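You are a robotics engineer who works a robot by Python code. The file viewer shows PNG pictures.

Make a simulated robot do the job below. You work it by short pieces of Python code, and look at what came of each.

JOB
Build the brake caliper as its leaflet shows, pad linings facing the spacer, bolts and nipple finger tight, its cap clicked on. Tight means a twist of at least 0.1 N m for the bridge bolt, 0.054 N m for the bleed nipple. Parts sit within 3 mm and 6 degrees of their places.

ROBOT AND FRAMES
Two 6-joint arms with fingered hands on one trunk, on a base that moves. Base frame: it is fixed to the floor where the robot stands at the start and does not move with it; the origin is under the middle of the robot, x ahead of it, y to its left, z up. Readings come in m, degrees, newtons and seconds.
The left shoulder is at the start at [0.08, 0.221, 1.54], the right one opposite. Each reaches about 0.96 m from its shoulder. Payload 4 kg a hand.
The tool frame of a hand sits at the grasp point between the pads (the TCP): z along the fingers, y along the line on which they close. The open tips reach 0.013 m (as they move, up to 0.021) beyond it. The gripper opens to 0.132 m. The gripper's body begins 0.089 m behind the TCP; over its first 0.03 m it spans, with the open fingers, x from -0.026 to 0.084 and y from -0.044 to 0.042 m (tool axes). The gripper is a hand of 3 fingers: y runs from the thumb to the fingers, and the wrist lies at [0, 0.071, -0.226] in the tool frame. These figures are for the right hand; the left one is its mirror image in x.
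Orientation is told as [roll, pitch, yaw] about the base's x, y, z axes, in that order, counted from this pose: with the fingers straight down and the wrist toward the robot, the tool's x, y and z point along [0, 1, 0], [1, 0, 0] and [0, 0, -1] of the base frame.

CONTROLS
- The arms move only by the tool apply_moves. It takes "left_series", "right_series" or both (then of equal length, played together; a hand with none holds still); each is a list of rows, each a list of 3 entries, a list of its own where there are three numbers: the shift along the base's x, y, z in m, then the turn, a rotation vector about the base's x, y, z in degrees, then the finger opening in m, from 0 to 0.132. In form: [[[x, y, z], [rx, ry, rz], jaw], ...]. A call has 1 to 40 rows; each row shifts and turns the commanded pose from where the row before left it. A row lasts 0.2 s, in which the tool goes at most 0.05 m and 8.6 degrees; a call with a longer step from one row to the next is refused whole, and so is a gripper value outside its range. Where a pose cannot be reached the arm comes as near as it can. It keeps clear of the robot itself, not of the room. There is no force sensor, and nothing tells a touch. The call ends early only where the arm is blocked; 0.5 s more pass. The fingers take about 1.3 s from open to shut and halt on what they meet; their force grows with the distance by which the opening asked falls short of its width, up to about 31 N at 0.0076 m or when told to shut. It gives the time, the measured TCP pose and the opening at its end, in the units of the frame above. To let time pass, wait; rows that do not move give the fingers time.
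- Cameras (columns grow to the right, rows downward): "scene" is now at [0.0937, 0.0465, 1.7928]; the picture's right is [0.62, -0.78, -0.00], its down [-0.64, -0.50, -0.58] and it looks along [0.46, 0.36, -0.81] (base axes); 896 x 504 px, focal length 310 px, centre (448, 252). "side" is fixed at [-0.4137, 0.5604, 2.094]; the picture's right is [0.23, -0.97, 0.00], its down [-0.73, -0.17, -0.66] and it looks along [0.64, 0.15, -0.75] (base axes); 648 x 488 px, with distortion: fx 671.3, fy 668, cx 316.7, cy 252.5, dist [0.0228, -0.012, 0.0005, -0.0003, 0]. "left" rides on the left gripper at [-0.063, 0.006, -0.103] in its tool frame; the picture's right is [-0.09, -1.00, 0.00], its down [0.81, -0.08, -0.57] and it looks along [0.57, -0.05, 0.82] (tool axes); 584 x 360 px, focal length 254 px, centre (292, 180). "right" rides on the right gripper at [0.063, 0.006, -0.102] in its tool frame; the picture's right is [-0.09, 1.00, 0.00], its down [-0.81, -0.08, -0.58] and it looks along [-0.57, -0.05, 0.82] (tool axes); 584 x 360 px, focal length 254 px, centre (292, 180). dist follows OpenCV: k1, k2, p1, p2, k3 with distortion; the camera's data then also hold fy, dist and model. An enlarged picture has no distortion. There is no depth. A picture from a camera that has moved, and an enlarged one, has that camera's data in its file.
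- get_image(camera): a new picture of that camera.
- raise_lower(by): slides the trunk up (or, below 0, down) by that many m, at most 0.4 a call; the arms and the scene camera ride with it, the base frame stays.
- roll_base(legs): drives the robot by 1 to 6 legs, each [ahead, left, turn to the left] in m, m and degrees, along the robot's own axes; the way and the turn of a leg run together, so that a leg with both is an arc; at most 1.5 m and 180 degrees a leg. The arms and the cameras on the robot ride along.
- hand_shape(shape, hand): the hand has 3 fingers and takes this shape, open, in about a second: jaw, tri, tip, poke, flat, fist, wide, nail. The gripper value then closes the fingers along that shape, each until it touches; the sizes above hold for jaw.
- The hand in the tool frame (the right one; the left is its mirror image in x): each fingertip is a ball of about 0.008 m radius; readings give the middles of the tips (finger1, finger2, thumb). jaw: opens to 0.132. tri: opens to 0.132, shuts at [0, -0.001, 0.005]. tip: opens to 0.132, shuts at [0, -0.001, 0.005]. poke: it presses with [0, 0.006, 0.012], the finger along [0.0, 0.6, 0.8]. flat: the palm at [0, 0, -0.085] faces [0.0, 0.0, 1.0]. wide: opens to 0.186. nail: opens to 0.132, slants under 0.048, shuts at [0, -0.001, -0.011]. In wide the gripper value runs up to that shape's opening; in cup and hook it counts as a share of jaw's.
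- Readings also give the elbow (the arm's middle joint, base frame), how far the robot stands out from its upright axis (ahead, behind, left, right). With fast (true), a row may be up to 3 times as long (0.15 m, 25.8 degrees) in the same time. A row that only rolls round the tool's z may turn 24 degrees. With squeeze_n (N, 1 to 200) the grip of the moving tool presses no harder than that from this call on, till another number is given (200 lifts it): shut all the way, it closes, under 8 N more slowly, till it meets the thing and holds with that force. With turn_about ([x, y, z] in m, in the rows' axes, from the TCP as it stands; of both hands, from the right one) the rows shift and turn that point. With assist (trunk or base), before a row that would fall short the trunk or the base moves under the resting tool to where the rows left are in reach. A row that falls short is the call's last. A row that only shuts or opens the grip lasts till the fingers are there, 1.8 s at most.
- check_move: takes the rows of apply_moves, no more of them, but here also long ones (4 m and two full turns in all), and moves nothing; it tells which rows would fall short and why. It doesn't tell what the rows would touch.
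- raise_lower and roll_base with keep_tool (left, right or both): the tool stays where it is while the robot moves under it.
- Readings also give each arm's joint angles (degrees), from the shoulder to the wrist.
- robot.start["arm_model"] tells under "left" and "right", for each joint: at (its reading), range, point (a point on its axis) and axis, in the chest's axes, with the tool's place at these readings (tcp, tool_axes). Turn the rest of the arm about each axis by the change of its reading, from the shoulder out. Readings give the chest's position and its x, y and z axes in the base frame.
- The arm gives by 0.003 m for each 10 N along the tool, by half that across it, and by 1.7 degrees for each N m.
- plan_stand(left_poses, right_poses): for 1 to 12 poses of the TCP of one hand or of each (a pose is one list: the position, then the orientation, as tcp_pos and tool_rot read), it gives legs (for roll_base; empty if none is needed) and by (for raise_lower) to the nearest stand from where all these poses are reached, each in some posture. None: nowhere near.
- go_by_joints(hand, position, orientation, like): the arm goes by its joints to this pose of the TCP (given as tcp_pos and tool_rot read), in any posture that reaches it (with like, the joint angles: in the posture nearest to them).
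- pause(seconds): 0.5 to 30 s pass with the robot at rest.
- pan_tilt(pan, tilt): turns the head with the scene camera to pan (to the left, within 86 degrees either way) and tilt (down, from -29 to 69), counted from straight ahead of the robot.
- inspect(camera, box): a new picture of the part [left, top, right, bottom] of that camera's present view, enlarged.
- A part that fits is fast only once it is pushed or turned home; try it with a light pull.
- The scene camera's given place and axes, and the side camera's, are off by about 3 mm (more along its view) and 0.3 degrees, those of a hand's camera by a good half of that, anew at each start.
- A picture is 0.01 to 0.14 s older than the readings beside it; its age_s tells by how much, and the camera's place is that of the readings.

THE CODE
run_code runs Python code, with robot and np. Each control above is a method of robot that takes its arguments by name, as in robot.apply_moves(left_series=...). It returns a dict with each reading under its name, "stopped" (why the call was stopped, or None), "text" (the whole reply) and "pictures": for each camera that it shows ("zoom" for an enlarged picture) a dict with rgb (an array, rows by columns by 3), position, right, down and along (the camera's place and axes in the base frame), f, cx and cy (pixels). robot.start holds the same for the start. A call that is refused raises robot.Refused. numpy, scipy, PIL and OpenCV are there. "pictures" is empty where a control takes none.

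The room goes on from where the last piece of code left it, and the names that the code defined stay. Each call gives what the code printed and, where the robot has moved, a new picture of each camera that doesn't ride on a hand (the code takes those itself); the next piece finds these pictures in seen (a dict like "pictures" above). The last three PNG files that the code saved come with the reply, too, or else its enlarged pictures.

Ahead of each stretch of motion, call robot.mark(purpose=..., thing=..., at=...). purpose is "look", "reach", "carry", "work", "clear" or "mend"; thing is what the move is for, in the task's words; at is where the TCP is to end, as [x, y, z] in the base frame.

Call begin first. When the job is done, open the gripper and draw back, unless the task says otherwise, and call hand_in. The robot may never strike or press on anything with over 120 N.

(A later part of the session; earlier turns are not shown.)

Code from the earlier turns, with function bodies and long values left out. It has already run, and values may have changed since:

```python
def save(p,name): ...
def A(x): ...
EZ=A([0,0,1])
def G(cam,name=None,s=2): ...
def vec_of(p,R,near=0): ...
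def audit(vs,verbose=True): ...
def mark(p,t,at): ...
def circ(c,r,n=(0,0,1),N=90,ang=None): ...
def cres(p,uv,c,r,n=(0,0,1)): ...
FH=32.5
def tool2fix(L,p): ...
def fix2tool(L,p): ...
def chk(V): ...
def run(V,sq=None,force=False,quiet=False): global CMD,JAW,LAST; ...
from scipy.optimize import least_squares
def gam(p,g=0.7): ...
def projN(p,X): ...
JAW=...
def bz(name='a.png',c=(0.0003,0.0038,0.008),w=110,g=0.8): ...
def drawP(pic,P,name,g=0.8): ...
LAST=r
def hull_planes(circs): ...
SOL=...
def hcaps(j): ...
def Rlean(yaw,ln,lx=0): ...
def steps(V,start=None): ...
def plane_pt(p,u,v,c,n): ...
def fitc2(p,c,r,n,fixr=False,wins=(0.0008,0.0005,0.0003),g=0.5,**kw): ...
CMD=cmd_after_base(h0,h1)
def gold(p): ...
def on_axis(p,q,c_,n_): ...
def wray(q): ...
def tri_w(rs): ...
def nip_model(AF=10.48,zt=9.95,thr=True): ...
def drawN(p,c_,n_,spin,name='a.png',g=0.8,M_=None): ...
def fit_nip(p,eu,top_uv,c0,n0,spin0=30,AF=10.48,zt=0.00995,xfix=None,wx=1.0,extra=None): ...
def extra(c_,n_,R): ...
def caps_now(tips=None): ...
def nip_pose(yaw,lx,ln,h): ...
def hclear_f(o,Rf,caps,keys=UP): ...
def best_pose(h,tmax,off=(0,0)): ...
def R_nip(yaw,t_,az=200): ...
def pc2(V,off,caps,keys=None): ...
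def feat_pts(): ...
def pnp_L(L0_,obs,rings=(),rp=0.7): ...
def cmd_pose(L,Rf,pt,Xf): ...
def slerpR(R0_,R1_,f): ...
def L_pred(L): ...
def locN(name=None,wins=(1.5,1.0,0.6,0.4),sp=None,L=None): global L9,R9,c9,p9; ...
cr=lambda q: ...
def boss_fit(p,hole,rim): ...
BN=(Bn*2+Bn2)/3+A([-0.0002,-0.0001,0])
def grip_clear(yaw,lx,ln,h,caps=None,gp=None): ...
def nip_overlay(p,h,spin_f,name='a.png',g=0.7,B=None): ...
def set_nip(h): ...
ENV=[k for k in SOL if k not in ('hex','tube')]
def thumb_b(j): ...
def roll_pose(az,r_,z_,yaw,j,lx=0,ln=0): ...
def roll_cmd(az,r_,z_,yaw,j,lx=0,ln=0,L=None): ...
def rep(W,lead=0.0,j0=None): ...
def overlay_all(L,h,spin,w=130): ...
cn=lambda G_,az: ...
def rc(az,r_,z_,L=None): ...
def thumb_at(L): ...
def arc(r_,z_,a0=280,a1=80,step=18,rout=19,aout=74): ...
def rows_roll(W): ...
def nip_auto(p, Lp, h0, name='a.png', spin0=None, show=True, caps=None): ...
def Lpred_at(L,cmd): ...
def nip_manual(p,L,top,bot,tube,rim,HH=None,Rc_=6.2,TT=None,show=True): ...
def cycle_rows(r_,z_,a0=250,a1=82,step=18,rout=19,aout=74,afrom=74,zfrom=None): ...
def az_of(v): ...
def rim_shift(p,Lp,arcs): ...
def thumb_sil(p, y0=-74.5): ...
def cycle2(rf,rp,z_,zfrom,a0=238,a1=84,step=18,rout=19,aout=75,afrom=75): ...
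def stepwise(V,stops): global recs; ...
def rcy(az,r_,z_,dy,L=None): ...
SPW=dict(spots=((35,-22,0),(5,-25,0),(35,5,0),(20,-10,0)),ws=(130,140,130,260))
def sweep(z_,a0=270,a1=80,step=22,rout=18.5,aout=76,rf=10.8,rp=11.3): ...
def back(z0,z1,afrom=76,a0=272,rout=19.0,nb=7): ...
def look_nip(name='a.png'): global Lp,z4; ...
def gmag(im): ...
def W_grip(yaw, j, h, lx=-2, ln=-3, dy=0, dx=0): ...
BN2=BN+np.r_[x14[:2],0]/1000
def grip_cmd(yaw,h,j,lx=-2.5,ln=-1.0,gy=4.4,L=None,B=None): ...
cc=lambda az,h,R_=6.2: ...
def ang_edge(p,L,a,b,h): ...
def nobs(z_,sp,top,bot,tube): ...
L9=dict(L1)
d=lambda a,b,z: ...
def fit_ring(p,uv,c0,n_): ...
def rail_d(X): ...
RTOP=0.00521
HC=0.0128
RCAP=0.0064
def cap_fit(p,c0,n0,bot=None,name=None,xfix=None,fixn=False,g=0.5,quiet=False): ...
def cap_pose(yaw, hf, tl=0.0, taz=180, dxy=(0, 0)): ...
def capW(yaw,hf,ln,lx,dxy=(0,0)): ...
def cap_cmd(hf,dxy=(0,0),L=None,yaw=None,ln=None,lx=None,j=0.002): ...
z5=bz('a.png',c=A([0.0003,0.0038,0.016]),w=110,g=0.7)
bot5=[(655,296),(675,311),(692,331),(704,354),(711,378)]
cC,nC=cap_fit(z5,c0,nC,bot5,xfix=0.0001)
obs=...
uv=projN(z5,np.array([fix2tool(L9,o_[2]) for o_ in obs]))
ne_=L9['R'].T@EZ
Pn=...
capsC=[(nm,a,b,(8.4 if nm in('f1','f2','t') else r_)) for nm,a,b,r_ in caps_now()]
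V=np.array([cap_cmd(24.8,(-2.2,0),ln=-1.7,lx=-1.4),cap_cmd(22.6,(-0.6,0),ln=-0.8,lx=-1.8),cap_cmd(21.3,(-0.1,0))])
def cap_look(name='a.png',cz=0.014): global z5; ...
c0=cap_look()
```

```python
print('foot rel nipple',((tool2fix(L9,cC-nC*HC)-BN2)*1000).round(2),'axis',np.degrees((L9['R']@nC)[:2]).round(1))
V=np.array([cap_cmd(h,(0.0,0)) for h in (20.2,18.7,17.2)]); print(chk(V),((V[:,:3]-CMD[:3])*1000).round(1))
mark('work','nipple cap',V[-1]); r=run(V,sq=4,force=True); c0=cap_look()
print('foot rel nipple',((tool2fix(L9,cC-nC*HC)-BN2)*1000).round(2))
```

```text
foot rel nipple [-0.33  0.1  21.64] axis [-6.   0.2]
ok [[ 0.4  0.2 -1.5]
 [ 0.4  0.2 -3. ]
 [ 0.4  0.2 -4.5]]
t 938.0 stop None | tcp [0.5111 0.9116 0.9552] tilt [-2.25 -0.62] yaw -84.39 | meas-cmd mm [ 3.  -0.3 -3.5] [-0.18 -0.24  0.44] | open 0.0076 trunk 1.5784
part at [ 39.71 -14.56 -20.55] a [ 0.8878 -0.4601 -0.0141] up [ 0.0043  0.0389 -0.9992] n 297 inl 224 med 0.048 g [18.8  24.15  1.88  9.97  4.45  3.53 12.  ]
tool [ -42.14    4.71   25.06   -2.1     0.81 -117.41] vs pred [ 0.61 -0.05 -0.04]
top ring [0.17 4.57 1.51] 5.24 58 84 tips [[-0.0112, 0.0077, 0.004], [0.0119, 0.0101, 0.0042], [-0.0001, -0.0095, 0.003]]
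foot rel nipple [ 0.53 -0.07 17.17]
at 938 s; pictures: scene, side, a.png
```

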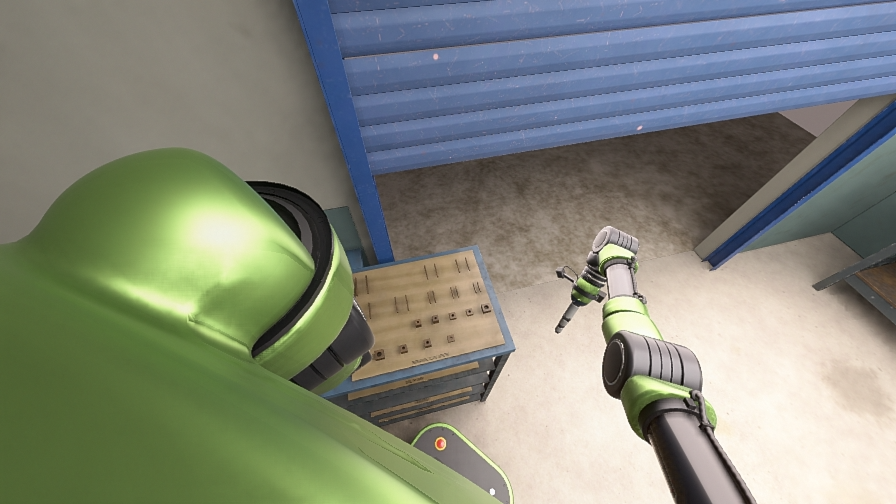

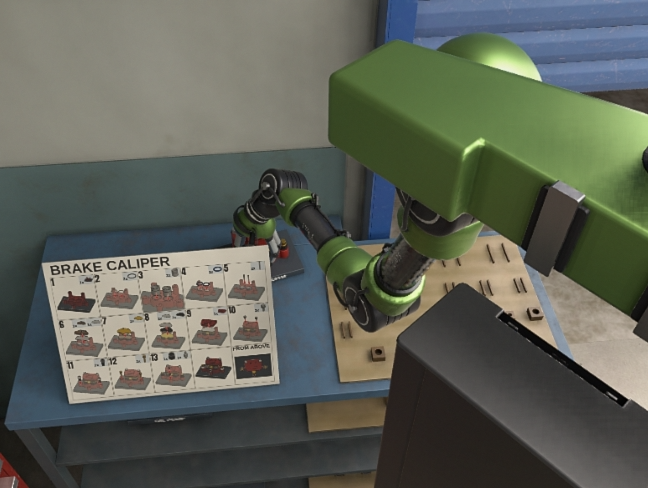

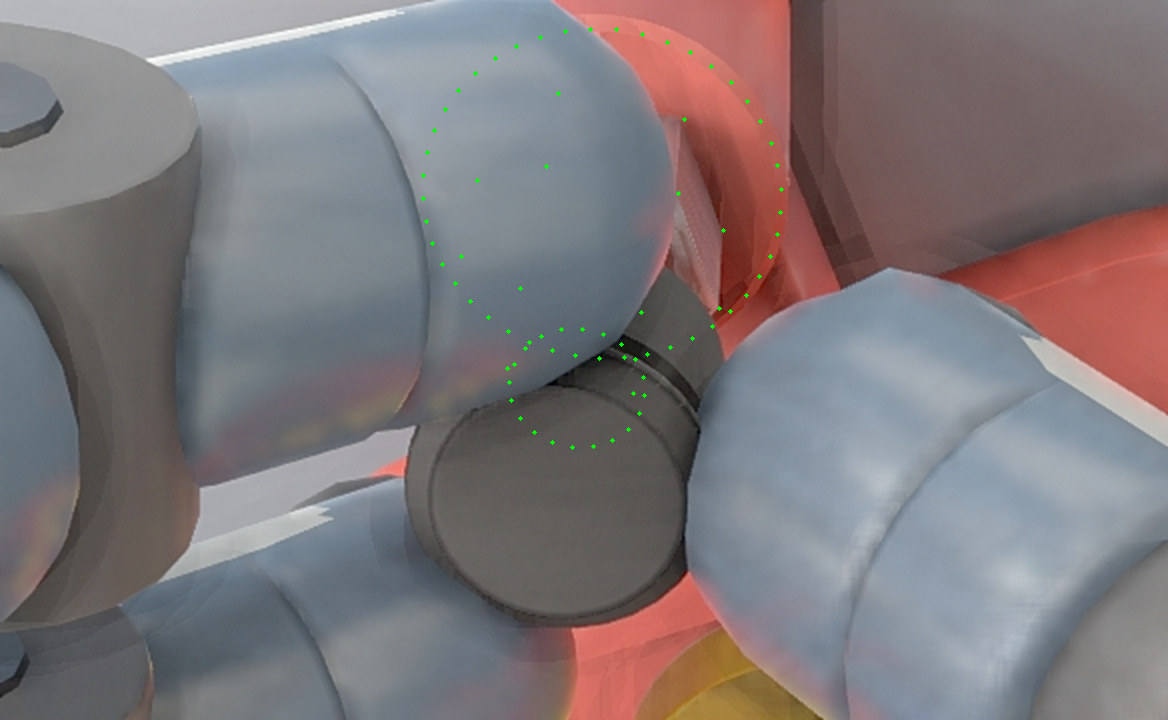

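```python
V=np.array([cap_cmd(h,(dx,0),ln=-0.3) for h,dx in ((16.0,0.3),(14.5,0.2),(13.0,0.2))]); print(chk(V),((V[:,:3]-CMD[:3])*1000).round(1))
mark('work','nipple cap',V[-1]); r=run(V,sq=4,force=True); c0=cap_look()
print('foot rel nipple',((tool2fix(L9,cC-nC*HC)-BN2)*1000).round(2))
```

```text
ok [[-0.2 -0.1 -1.2]
 [-0.3 -0.2 -2.7]
 [-0.3 -0.2 -4.2]]
t 939.1 stop None | tcp [0.5116 0.9102 0.9509] tilt [-1.87 -0.37] yaw -84.9 | meas-cmd mm [ 3.8 -1.5 -3.6] [-0.04  0.04  0.03] | open 0.0072 trunk 1.5784
part at [ 39.93 -15.24 -24.61] a [ 0.8833 -0.4688 -0.0117] up [ 0.0032  0.031  -0.9995] n 288 inl 228 med 0.049 g [18.8  24.15  1.88  9.97  4.45  3.53 12.  ]
tool [ -42.6     4.66   20.95   -1.65    0.67 -117.97] vs pred [-0.1  -0.07  0.04]
top ring [0.71 4.86 1.49] 5.53 31 66 tips [[-0.0119, 0.0074, 0.0037], [0.012, 0.0094, 0.0043], [0.0001, -0.0083, 0.0023]]
foot rel nipple [ 0.06 -0.01 13.02]
at 939 s; pictures: scene, side, a.png
```

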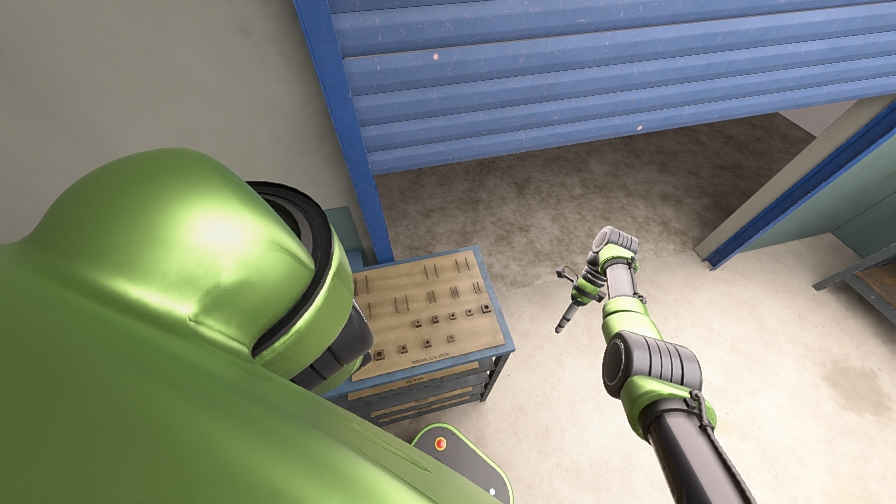

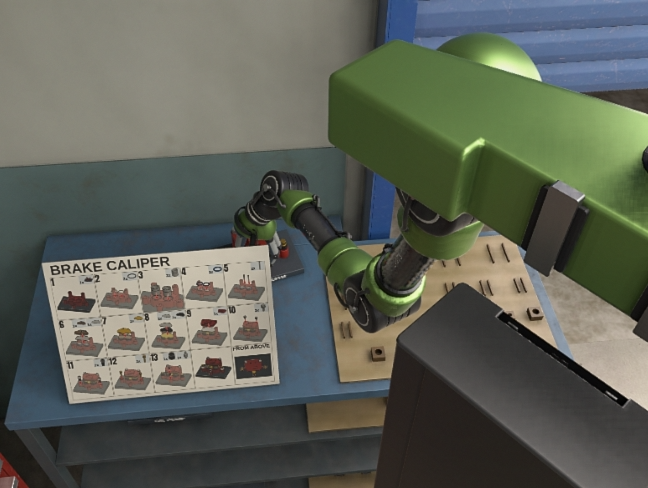

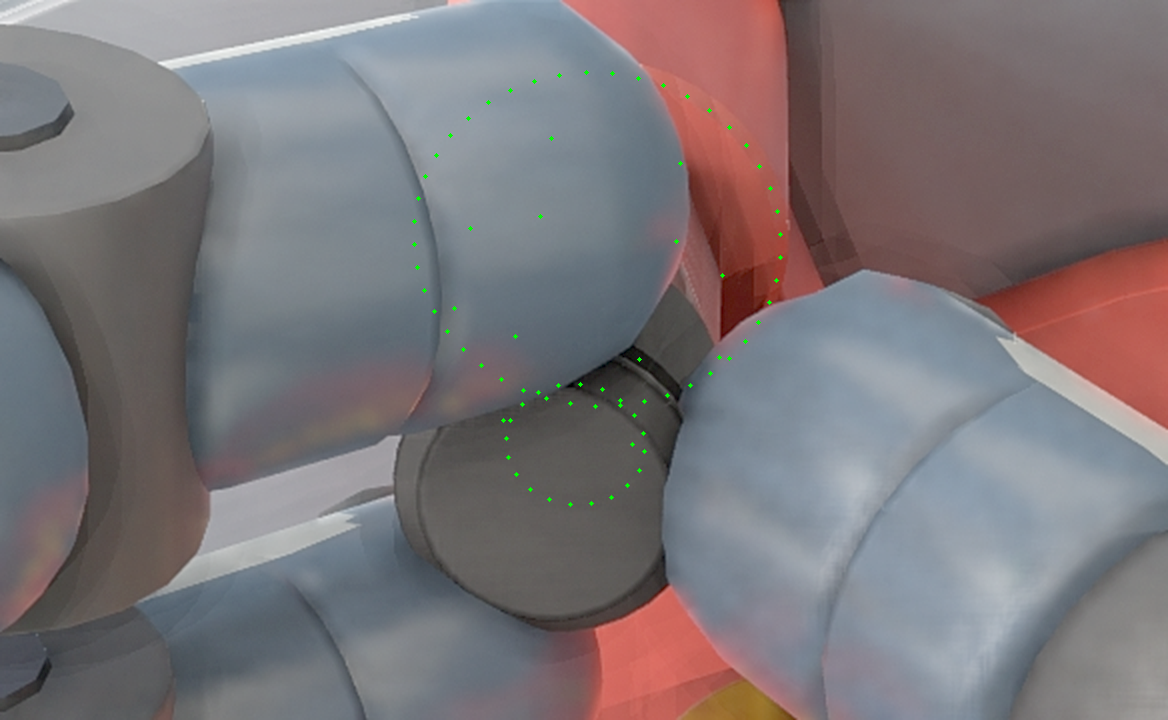

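```python
save(gam(z5,0.6),'b.png')
uvt=[(419,490),(430,445),(470,410),(560,390),(600,400),(640,430),(660,470),(655,560),(620,597),(560,616),(500,607),(450,570),(427,535)]
c0,r0,e_=fit_ring(z5,uvt,cC,nC); print(c0*1000,r0,e_)
bot6=[(672,284),(688,297),(703,317),(713,340)]
cC2,nC2=cap_fit(z5,c0,nC,bot6,xfix=0.0001,name='a.png')
print('foot rel nipple',((tool2fix(L9,cC2-nC2*HC)-BN2)*1000).round(2),'axis',np.degrees((L9['R']@nC2)[:2]).round(1))
```

```text
[0.2657 4.981  1.5378] 5.209796348503318 0.06978656944325322
cap top [0.08 5.08 1.31] deg [-5.79  6.37] foot [ 1.38  3.66 13.96] rms 0.055 75
foot rel nipple [ 0.28 -0.18 13.31] axis [-7.4 -1.3]
at 939 s; pictures: b.png, a.png
```

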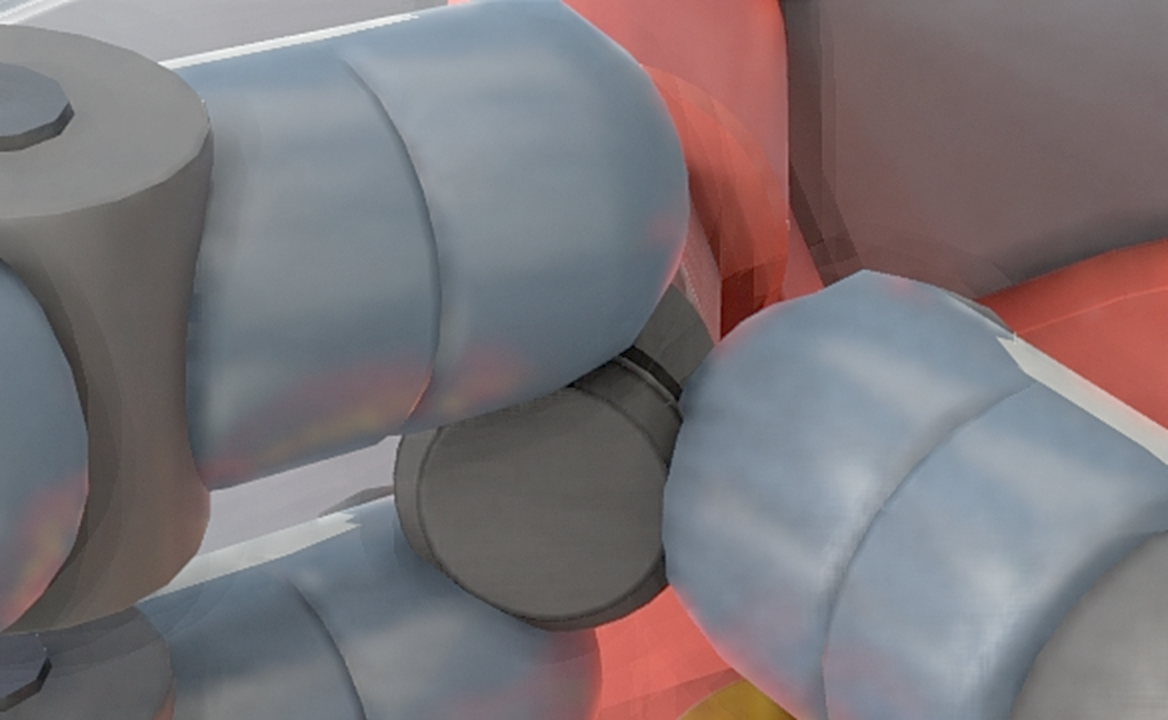

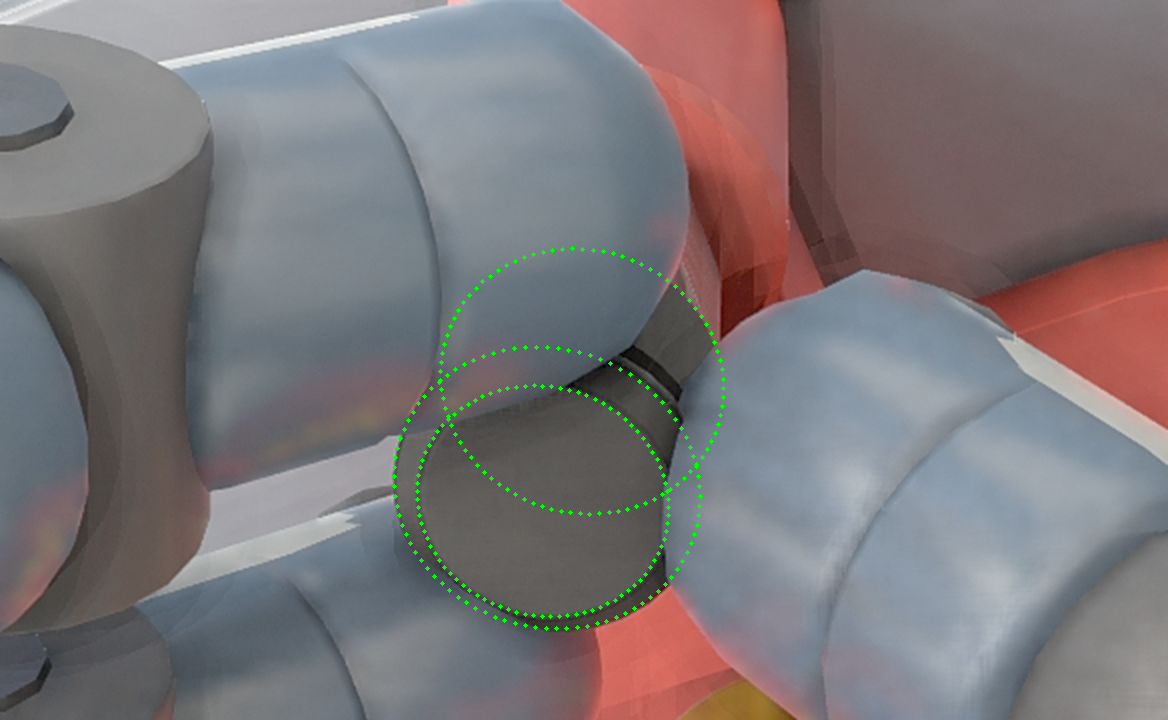

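```python
cC,nC=cC2,nC2
capsC=[(nm,a,b,(8.4 if nm in('f1','f2','t') else r_)) for nm,a,b,r_ in caps_now()]
for y in (-78,-81,-83,-85):
  for ln,lx in ((0,-3.5),(2,-4.5),(4,-5.5)):
    row=[]
    for hf in (13,11.5,10,9,8,7):
        cl=hclear_f(*capW(y,hf,ln,lx),capsC,ENV); k=min(cl,key=cl.get); row.append('%.1f%s-%s'%(cl[k],k[0],k[1][:3]))
    n_=Rlean(y-FH,ln,lx)@nC; print(y,ln,lx,np.degrees(n_[:2]).round(1),' '.join(row))
```

```text
-78 0 -3.5 [-6.4 -0.7] -1.7f2-tab -1.3f2-tab -0.7f2-tab -0.2f2-tab 0.5f2-tab 1.1f2-tab
-78 2 -4.5 [-4.2 -0.5] -2.0f2-tab -1.6f2-tab -0.9f2-tab -0.3f2-tab 0.4f2-tab 0.9f2-tab
-78 4 -5.5 [-2.  -0.2] -2.2f2-tab -1.7f2-tab -1.0f2-tab -0.3f2-tab 0.2f2-tab 0.8f2-tab
-81 0 -3.5 [-6.5 -0.4] -1.0f2-tab -0.7f2-tab -0.1f2-tab 0.4f2-tab 1.0f2-tab 1.6f2-tab
-81 2 -4.5 [-4.2 -0.2] -1.3f2-tab -0.9f2-tab -0.3f2-tab 0.3f2-tab 0.9f2-tab 1.5f2-tab
-81 4 -5.5 [-2.  -0.1] -1.6f2-tab -1.1f2-tab -0.4f2-tab 0.2f2-tab 0.8f2-tab 0.8tm-bri
-83 0 -3.5 [-6.5 -0.1] -0.6f2-tab -0.3f2-tab 0.3f2-tab 0.8f2-tab 1.3f2-tab 2.0f2-tab
-83 2 -4.5 [-4.3 -0.1] -0.9f2-tab -0.5f2-tab 0.1f2-tab 0.6f2-tab 0.7tm-bri 0.7tm-bri
-83 4 -5.5 [-2. -0.] -1.1f2-tab -0.7f2-tab -0.7tm-bri -0.7tm-bri -0.7tm-bri -0.7tm-bri
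-85 0 -3.5 [-6.5  0.1] -0.1f2-tab 0.2f2-tab 0.7f2-tab 0.8tm-bri 0.8tm-bri 0.8tm-bri
-85 2 -4.5 [-4.3  0.1] -0.6tm-bri -0.6tm-bri -0.7tm-bri -0.7tm-bri -0.7tm-bri -0.7tm-bri
-85 4 -5.5 [-2.  0.] -1.9tm-bri -2.1tm-bri -2.1tm-bri -2.1tm-bri -2.1tm-bri -2.1tm-bri
at 939 s; pictures: none, as the robot has not moved
```

```python
V=np.array([cap_cmd(h,(0.1,0),yaw=y,ln=ln,lx=lx) for h,y,ln,lx in ((12.0,-84.2,1.2,-3.0),(10.7,-83.2,2.0,-4.2),(9.5,-82.7,2.6,-4.8),(8.6,-82.7,2.6,-4.8))]); print(chk(V),((V[:,:3]-CMD[:3])*1000).round(1))
mark('work','nipple cap',V[-1]); r=run(V,sq=4,force=True); c0=cap_look(); save(gam(z5,0.6),'b.png')
print('foot rel nipple',((tool2fix(L9,cC-nC*HC)-BN2)*1000).round(2))
```

```text
ok [[-0.   0.3 -1.4]
 [ 0.   0.6 -2.7]
 [ 0.1  0.8 -4. ]
 [ 0.1  0.8 -4.9]]
t 940.5 stop None | tcp [0.5109 0.9106 0.9462] tilt [-5.4   1.75] yaw -81.91 | meas-cmd mm [ 3.  -1.9 -3.4] [-0.24 -0.12  0.14] | open 0.0039 trunk 1.5784
part at [ 39.27 -10.5  -31.66] a [ 0.9051 -0.4183 -0.0764] up [-0.044   0.0864 -0.9953] n 282 inl 213 med 0.051 g [18.8  24.15  1.88  9.97  4.45  3.53 12.  ]
tool [ -42.25    5.33   16.33   -3.43    4.38 -114.93] vs pred [-0.17  0.08  0.27]
top ring [0.55 4.99 1.25] 5.6 27 63 tips [[-0.0117, 0.0074, 0.0047], [0.0118, 0.0077, 0.0039], [0.0, -0.0092, 0.0029]]
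foot rel nipple [-0.06  0.03  8.89]
at 941 s; pictures: scene, side, a.png, b.png
```

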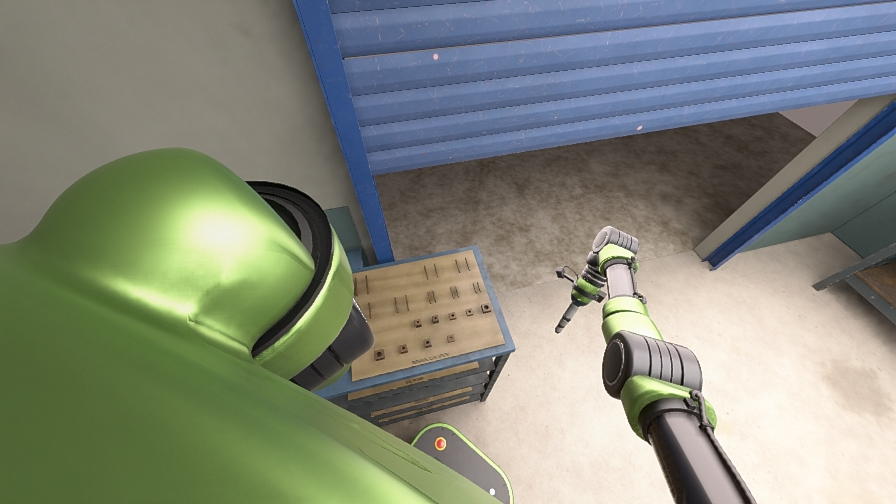

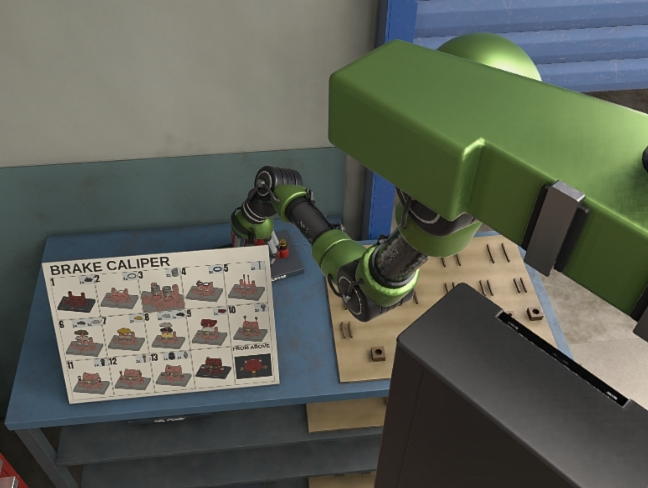

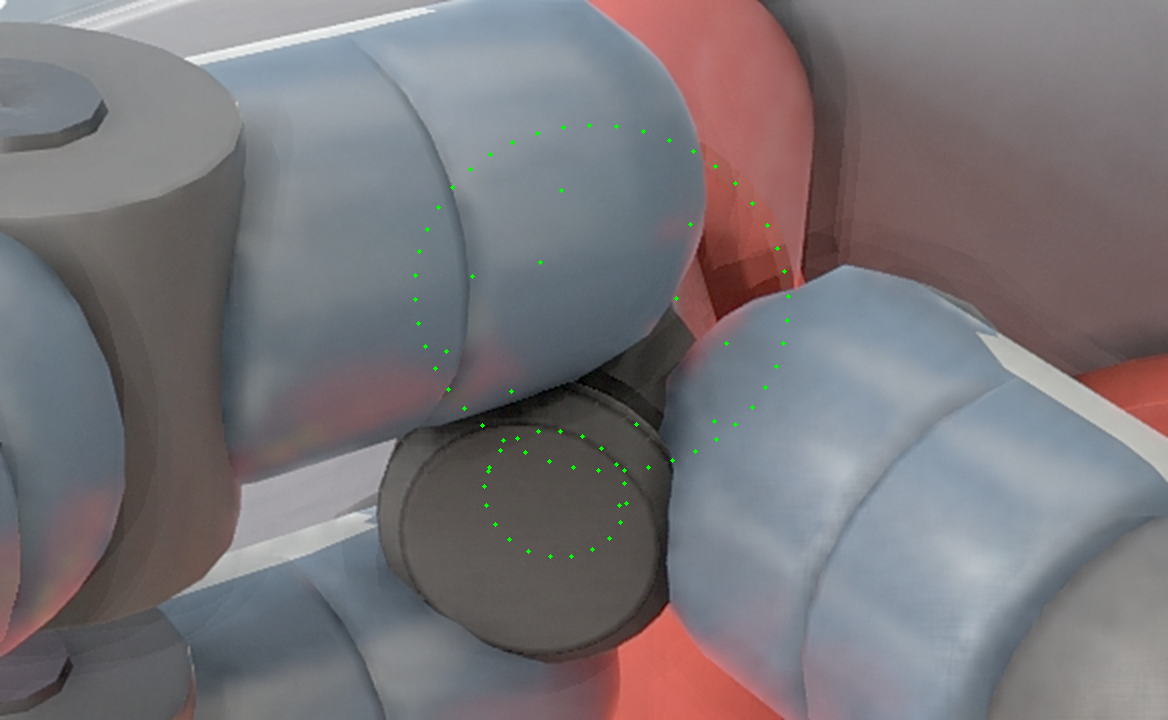

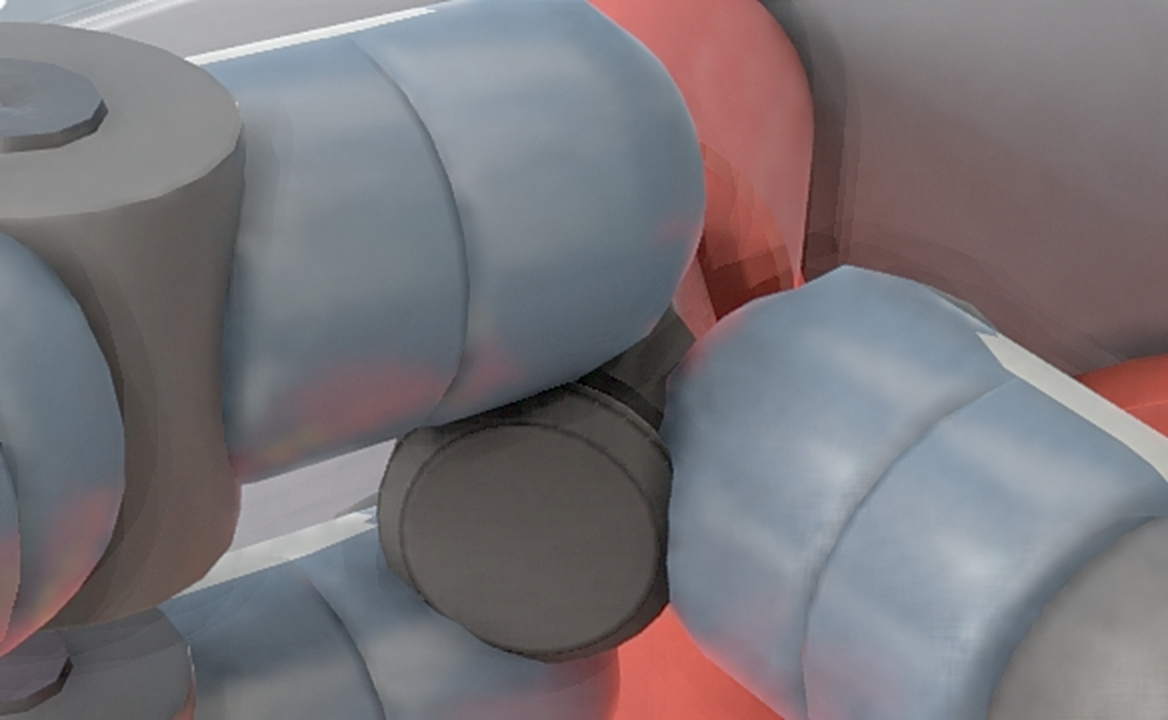

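```python
uvt=[(401,520),(415,470),(460,433),(520,421),(580,435),(630,470),(658,525),(650,590),(610,635),(550,653),(480,635),(420,580)]
ne_=L9['R'].T@EZ
c0,r0,e_=fit_ring(z5,uvt,cC-[0,0,0.0015],ne_); c1,r1,a_,b_=fitc2(z5,c0,r0/1000,ne_,wins=(0.0004,0.0003)); print(c0*1000,r0,e_,c1*1000,r1,a_,b_)
o=A(z5['position']); cs=o+(c1-o)*RTOP/r1; print('by scale',(cs*1000).round(2),((tool2fix(L9,cs)-BN2)*1000).round(2))
uvc=projN(z5,c1[None])[0]; print('on axis',on_axis(z5,uvc,fix2tool(L9,BN2),ne_))
bot7=[(674,307),(684,320),(696,340)]
for h in (9.1,10,11,12): print(h,(cres(z5,np.array(bot7,float),fix2tool(L9,BN2+[0,0,h/1000]),RCAP,ne_)*1000).round(2))
cap_fit(z5,c1,ne_,bot7,xfix=0.0003,name='a.png')
```

```text
[ 0.8944  5.4385 -0.1945] 5.34193374714908 0.10958203002652318 [ 1.0471  5.6103 -0.1864] 0.005278058663175894 58 88
by scale [ 0.22  5.62 -1.51] [-0.74 -0.32 24.51]
on axis (np.float64(0.02373036992855877), np.float64(0.0006754674947058359))
9.1 [-0.53 -0.59 -0.63]
10 [-0.19 -0.28 -0.37]
11 [ 0.2   0.08 -0.07]
12 [0.59 0.45 0.25]
cap top [ 0.28  5.58 -1.38] deg [-1.8   6.82] foot [ 0.68  4.06 11.32] rms 0.05 85
at 941 s; pictures: a.png
```

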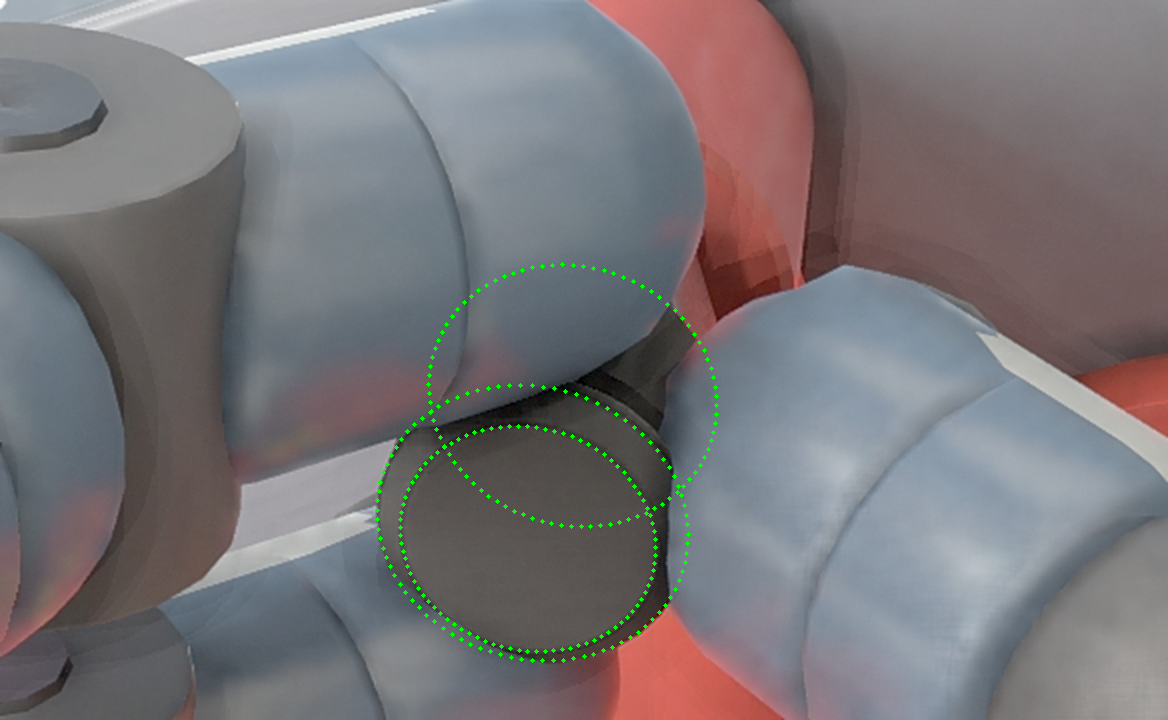

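```python
SOL['cap']=(hull_planes([(BN2[0]*1000,BN2[1]*1000,6.4)]),-6.2+9,-6.2+24.3)
print((BN2*1000).round(2),(BN*1000).round(2)); BN=BN2.copy()
X=tool2fix(L9,thumb_b(3)/1000)-BN; print('thumb now',np.hypot(*X[:2])*1000,np.degrees(np.arctan2(X[1],X[0])),X[2]*1000-6.2); print(vec_of(L9['p']*1000,L9['R'],-115).round(2),np.degrees((L9['R'].T@EZ)[:2]))
def rep2(W,lead=0.0,j0=None):
    js=np.r_[JAW*1000 if j0 is None else j0,[w[4] for w in W]]; out=[]
    for i,w in enumerate(W):
        o,Rf=roll_pose(*w); jj=np.interp(i+1+lead,np.arange(len(js)),js); cl=hclear_f(o,Rf,hcaps(jj),ENV); k=min(cl,key=cl.get); c2_=hclear_f(o,Rf,hcaps(jj),['cap']); k2=min(c2_,key=c2_.get)
        out.append('%.1f%s-%s/%.1f%s'%(cl[k],k[0],k[1][:3],c2_[k2],k2[0]))
    return ' '.join(out)
W=[(68,20.0,12.8,-82,16,-4.5,2.0),(72,22.0,17,-81,21,-3.5,1.0),(76,23,24.5,-79,29,-2,0),(78,18,31,-76,39,-1,-1),(78,9,32.5,-73,49,0,-1),(78,2,31.5,-71,56,0,-1),(78,0,30.2,-70,58,0,-1)]
for ld in (0,0.6,-0.6,-1.2): print(ld,rep2(W,ld,j0=10))
V=np.array([roll_cmd(*w) for w in W]); print(((V[:,:3]-CMD[:3])*1000).round(1),steps(V),audit(V),chk(V))
for z_ in (26,22,18): print(z_,rep2([(78,0,z_,-70,58,0,-1)],j0=58))
```

```text
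[-43.54   0.57  -6.2 ] [-43.37   0.5   -6.2 ]
thumb now 13.692973312195221 67.69504616608097 11.535113553536629
[ -42.25    5.33   16.33   -3.43    4.38 -114.93] [-2.5229  4.9504]
0 2.2tm-bri/1.4f2 4.5tm-bri/3.1f2 7.3tm-bri/8.3t 9.0t-tab/7.9t 6.7t-tab/5.1t 5.6t-tab/3.9t 5.1t-tab/2.6t
0.6 2.2tm-sta/2.5f2 4.6tm-bri/5.2f2 7.2tm-bri/11.1t 9.3td-bri/10.0t 7.1t-tab/5.7t 5.6t-tab/3.9t 5.1t-tab/2.6t
-0.6 2.1tm-bri/0.1f2 4.5tm-bri/1.9f2 7.4tm-bri/6.2t 8.0t-tab/6.1t 6.5t-tab/4.9t 5.9t-tab/3.9t 5.1t-tab/2.6t
-1.2 2.1tm-bri/-0.8f2 4.5f2-tab/0.6f2 7.2t-tab/4.4t 7.2t-tab/4.8t 6.5t-tab/4.9t 6.4t-tab/3.9t 5.4t-tab/2.6t
[[ -0.3  -0.3   1.7]
 [ -1.5  -1.2   5.8]
 [ -2.   -4.6  12.9]
 [  1.3 -14.3  19.1]
 [  7.3 -27.2  20.2]
 [ 11.9 -36.7  19.2]
 [ 13.6 -39.4  17.9]] (np.float64(0.0143), np.float64(3.32)) {'joint': (30.958, 0), 'elbow': (74.425, 0), 'leaf': (0.037, 0), 'camleaf': (0.056, 3), 'post': (0.116, 6), 'wall': (0.128, 6)} ok
26 3.2t-tab/-1.6t
22 2.6t-tab/-5.6t
18 2.3t-tab/-9.6t
at 941 s; pictures: scene, side
```

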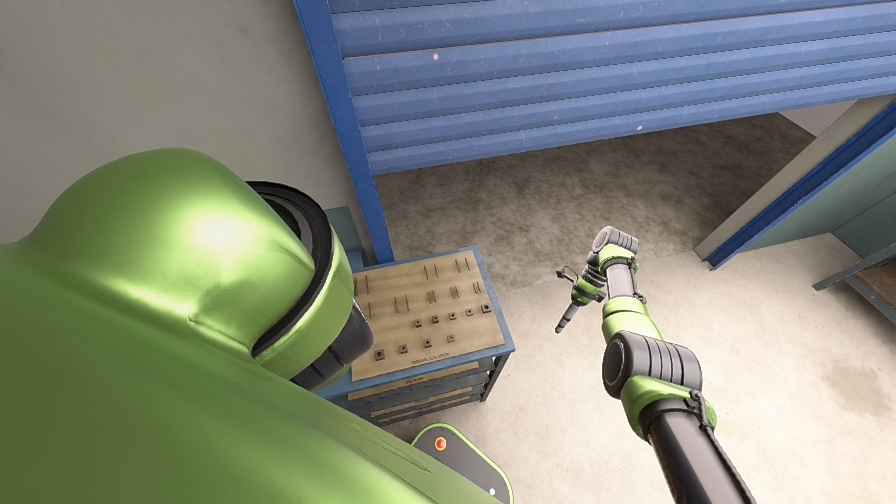

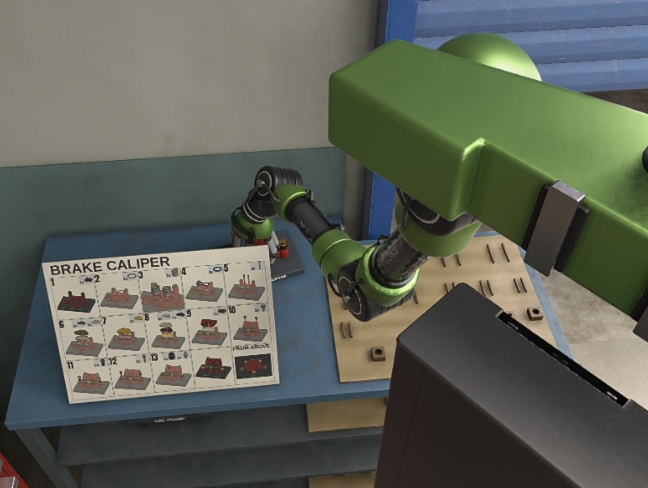

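```python
Vall=V.copy(); V0=np.array([np.r_[CMD,0.017]])
mark('work','nipple cap',Vall[-1]); r=run(V0,sq=4,force=True); print(LAST['left_fingertips'])
locN(L=L_pred(L9),wins=(1.5,1.0,0.6,0.4)); z6=bz('a.png',c=fix2tool(L9,BN2+[0,0,0.012]),w=100,g=0.6); L6=dict(L9)
```

```text
t 941.8 stop None | tcp [0.5106 0.9107 0.9459] tilt [-5.4   1.75] yaw -81.91 | meas-cmd mm [ 2.7 -1.8 -3.7] [-0.24 -0.12  0.14] | open 0.0168 trunk 1.5784
[[-0.0118, 0.0162, 0.0057], [0.0126, 0.0165, 0.0042], [-0.0005, -0.0168, 0.0039]]
part at [ 39.56 -10.36 -31.93] a [ 0.905  -0.4184 -0.0767] up [-0.0443  0.0866 -0.9953] n 282 inl 217 med 0.044 g [18.8  24.15  1.88  9.97  4.45  3.53 12.  ]
tool [ -42.48    5.56   16.07   -3.44    4.4  -114.94] vs pred [-0.23  0.23 -0.26]
at 942 s; pictures: scene, side, a.png
```

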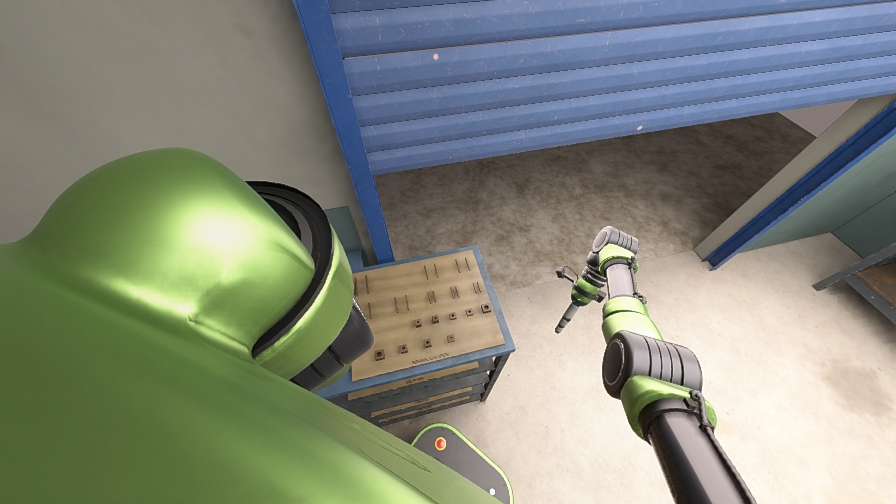

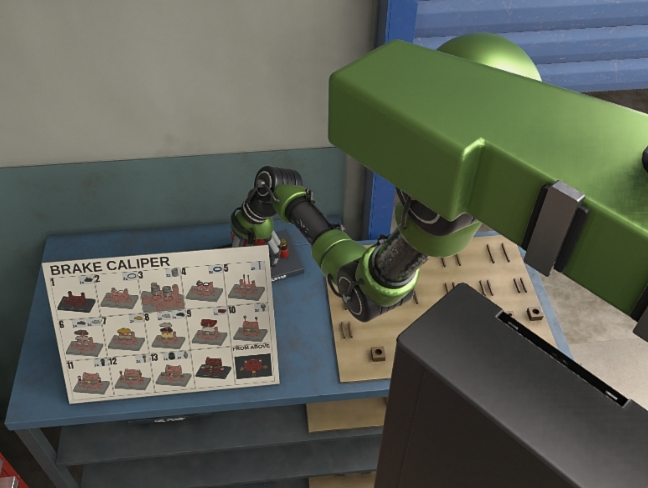

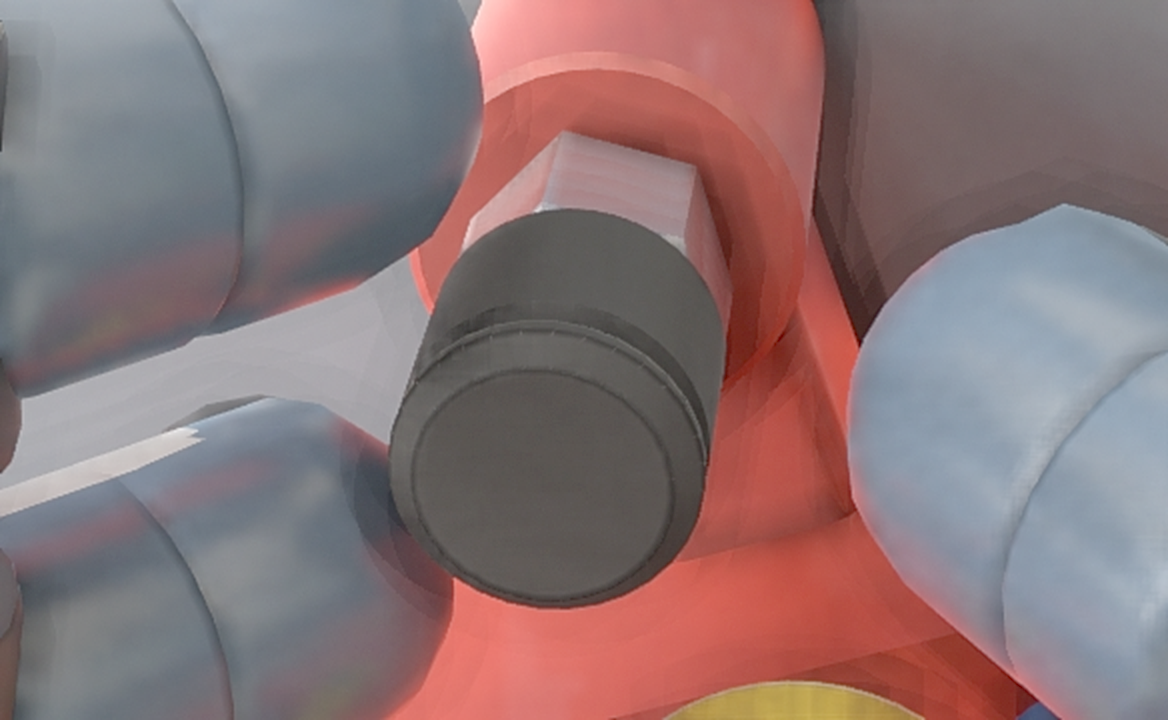

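```python
def cap_gap(z_,L,bot,top,hexb,rim,sp=26.5):
    # hex foot corners and boss rim fix the view; then the heights of the cap's foot and top on the nipple's axis
    ne_=L['R'].T@EZ
    def res(x):
        d=np.r_[x[:2],0]/1000; out=list(cres(z_,np.array(rim,float),fix2tool(L,BN2+d),0.0089,ne_)*1e3)
        for a,q in hexb.items(): out+=list((tool2fix(L,plane_pt(z_,*q,fix2tool(L,BN2+[0,0,0.0007]),ne_))-cc(a+x[4],0.7)-d)[:2]*1e3)
        out+=list(cres(z_,np.array(bot,float),fix2tool(L,BN2+d+[0,0,x[2]/1000]),RCAP,ne_)*1e3)+list(cres(z_,np.array(top,float),fix2tool(L,BN2+d+[0,0,x[3]/1000]),RTOP,ne_)*1e3)
        return A(out)
    s=least_squares(res,[0,0,10,23,sp],loss='soft_l1',f_scale=0.1); print('off',s.x[:2].round(2),'foot h %.2f top h %.2f spin %.1f rms %.2f'%(*s.x[2:],np.sqrt(np.mean(s.fun**2)))); return s.x
g6=cap_gap(z6,L6,[(446,278),(468,247),(500,225),(540,212),(580,209),(630,220),(680,250),(710,290),(725,335)],[(412,470),(440,405),(490,375),(540,366),(600,380),(650,420),(673,490),(640,560),(550,598),(470,575),(425,525)],{150:(563,131),90:(696,166),210:(470,222)},[(487,101),(540,75),(600,67),(660,78),(720,108),(765,160),(790,230),(785,310)])
```

```text
off [-0.13 -0.28] foot h 10.17 top h 23.15 spin 26.6 rms 0.12
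at 942 s; pictures: none, as the robot has not moved
```

```python
SOL['cap']=(hull_planes([(BN2[0]*1000,BN2[1]*1000,6.4)]),-6.2+9,-6.2+23.3)
W=[(72,22.5,16,-81,21,-3.7,1.2),(76,23,23.5,-79,29,-2,0),(78,18,30,-76,39,-1,-1),(78,9,31.5,-73,49,0,-1),(78,2,30.7,-71,56,0,-1),(78,0,29.5,-70,58,0,-1)]
print(rep2(W,0),'|',rep2(W,-1))
V=np.array([roll_cmd(*w) for w in W]); print(chk(V))
mark('reach','nipple cap',V[-1]); r=run(V,sq=200,force=True); print(LAST['left_fingertips'])
Lp=L_pred(L9); z7=bz('a.png',c=fix2tool(Lp,BN2+[0,0,0.017]),w=110,g=0.6); G('left','c.png')
try: locN('b.png',sp=SPW,L=Lp,wins=(1.5,1.0,0.6,0.4))
except Exception as e: print(e)
```

```text
4.5tm-bri/2.7f2 7.3tm-bri/8.3t 8.6t-tab/7.9t 6.1t-tab/5.1t 5.1t-tab/4.1t 4.7t-tab/2.9t | 4.5tm-bri/1.1f2 7.3t-tab/4.8t 6.9t-tab/5.1t 5.8t-tab/4.9t 5.7t-tab/4.1t 4.9t-tab/2.9t
ok
t 943.5 stop None | tcp [0.5245 0.8725 0.9626] tilt [ 0.52 -1.09] yaw -69.3 | meas-cmd mm [ 2.7 -0.6 -4.4] [ 0.08 -0.17  0.31] | open 0.0573 trunk 1.5784
[[-0.0123, 0.0364, 0.0048], [0.0115, 0.0374, 0.0054], [0.0001, -0.0381, 0.0041]]
part at [ 44.2  -45.43 -10.9 ] a [ 0.9757 -0.218   0.0204] up [ 0.0208 -0.0004 -0.9998] n 352 inl 264 med 0.065 g [18.8  24.15  1.88  9.97  4.45  3.53 12.  ]
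tool [ -52.71  -34.65   33.36   -0.24   -1.17 -102.59] vs pred [-0.76  0.51 -0.13]
at 943 s; pictures: scene, side, a.png, c.png, b.png
```

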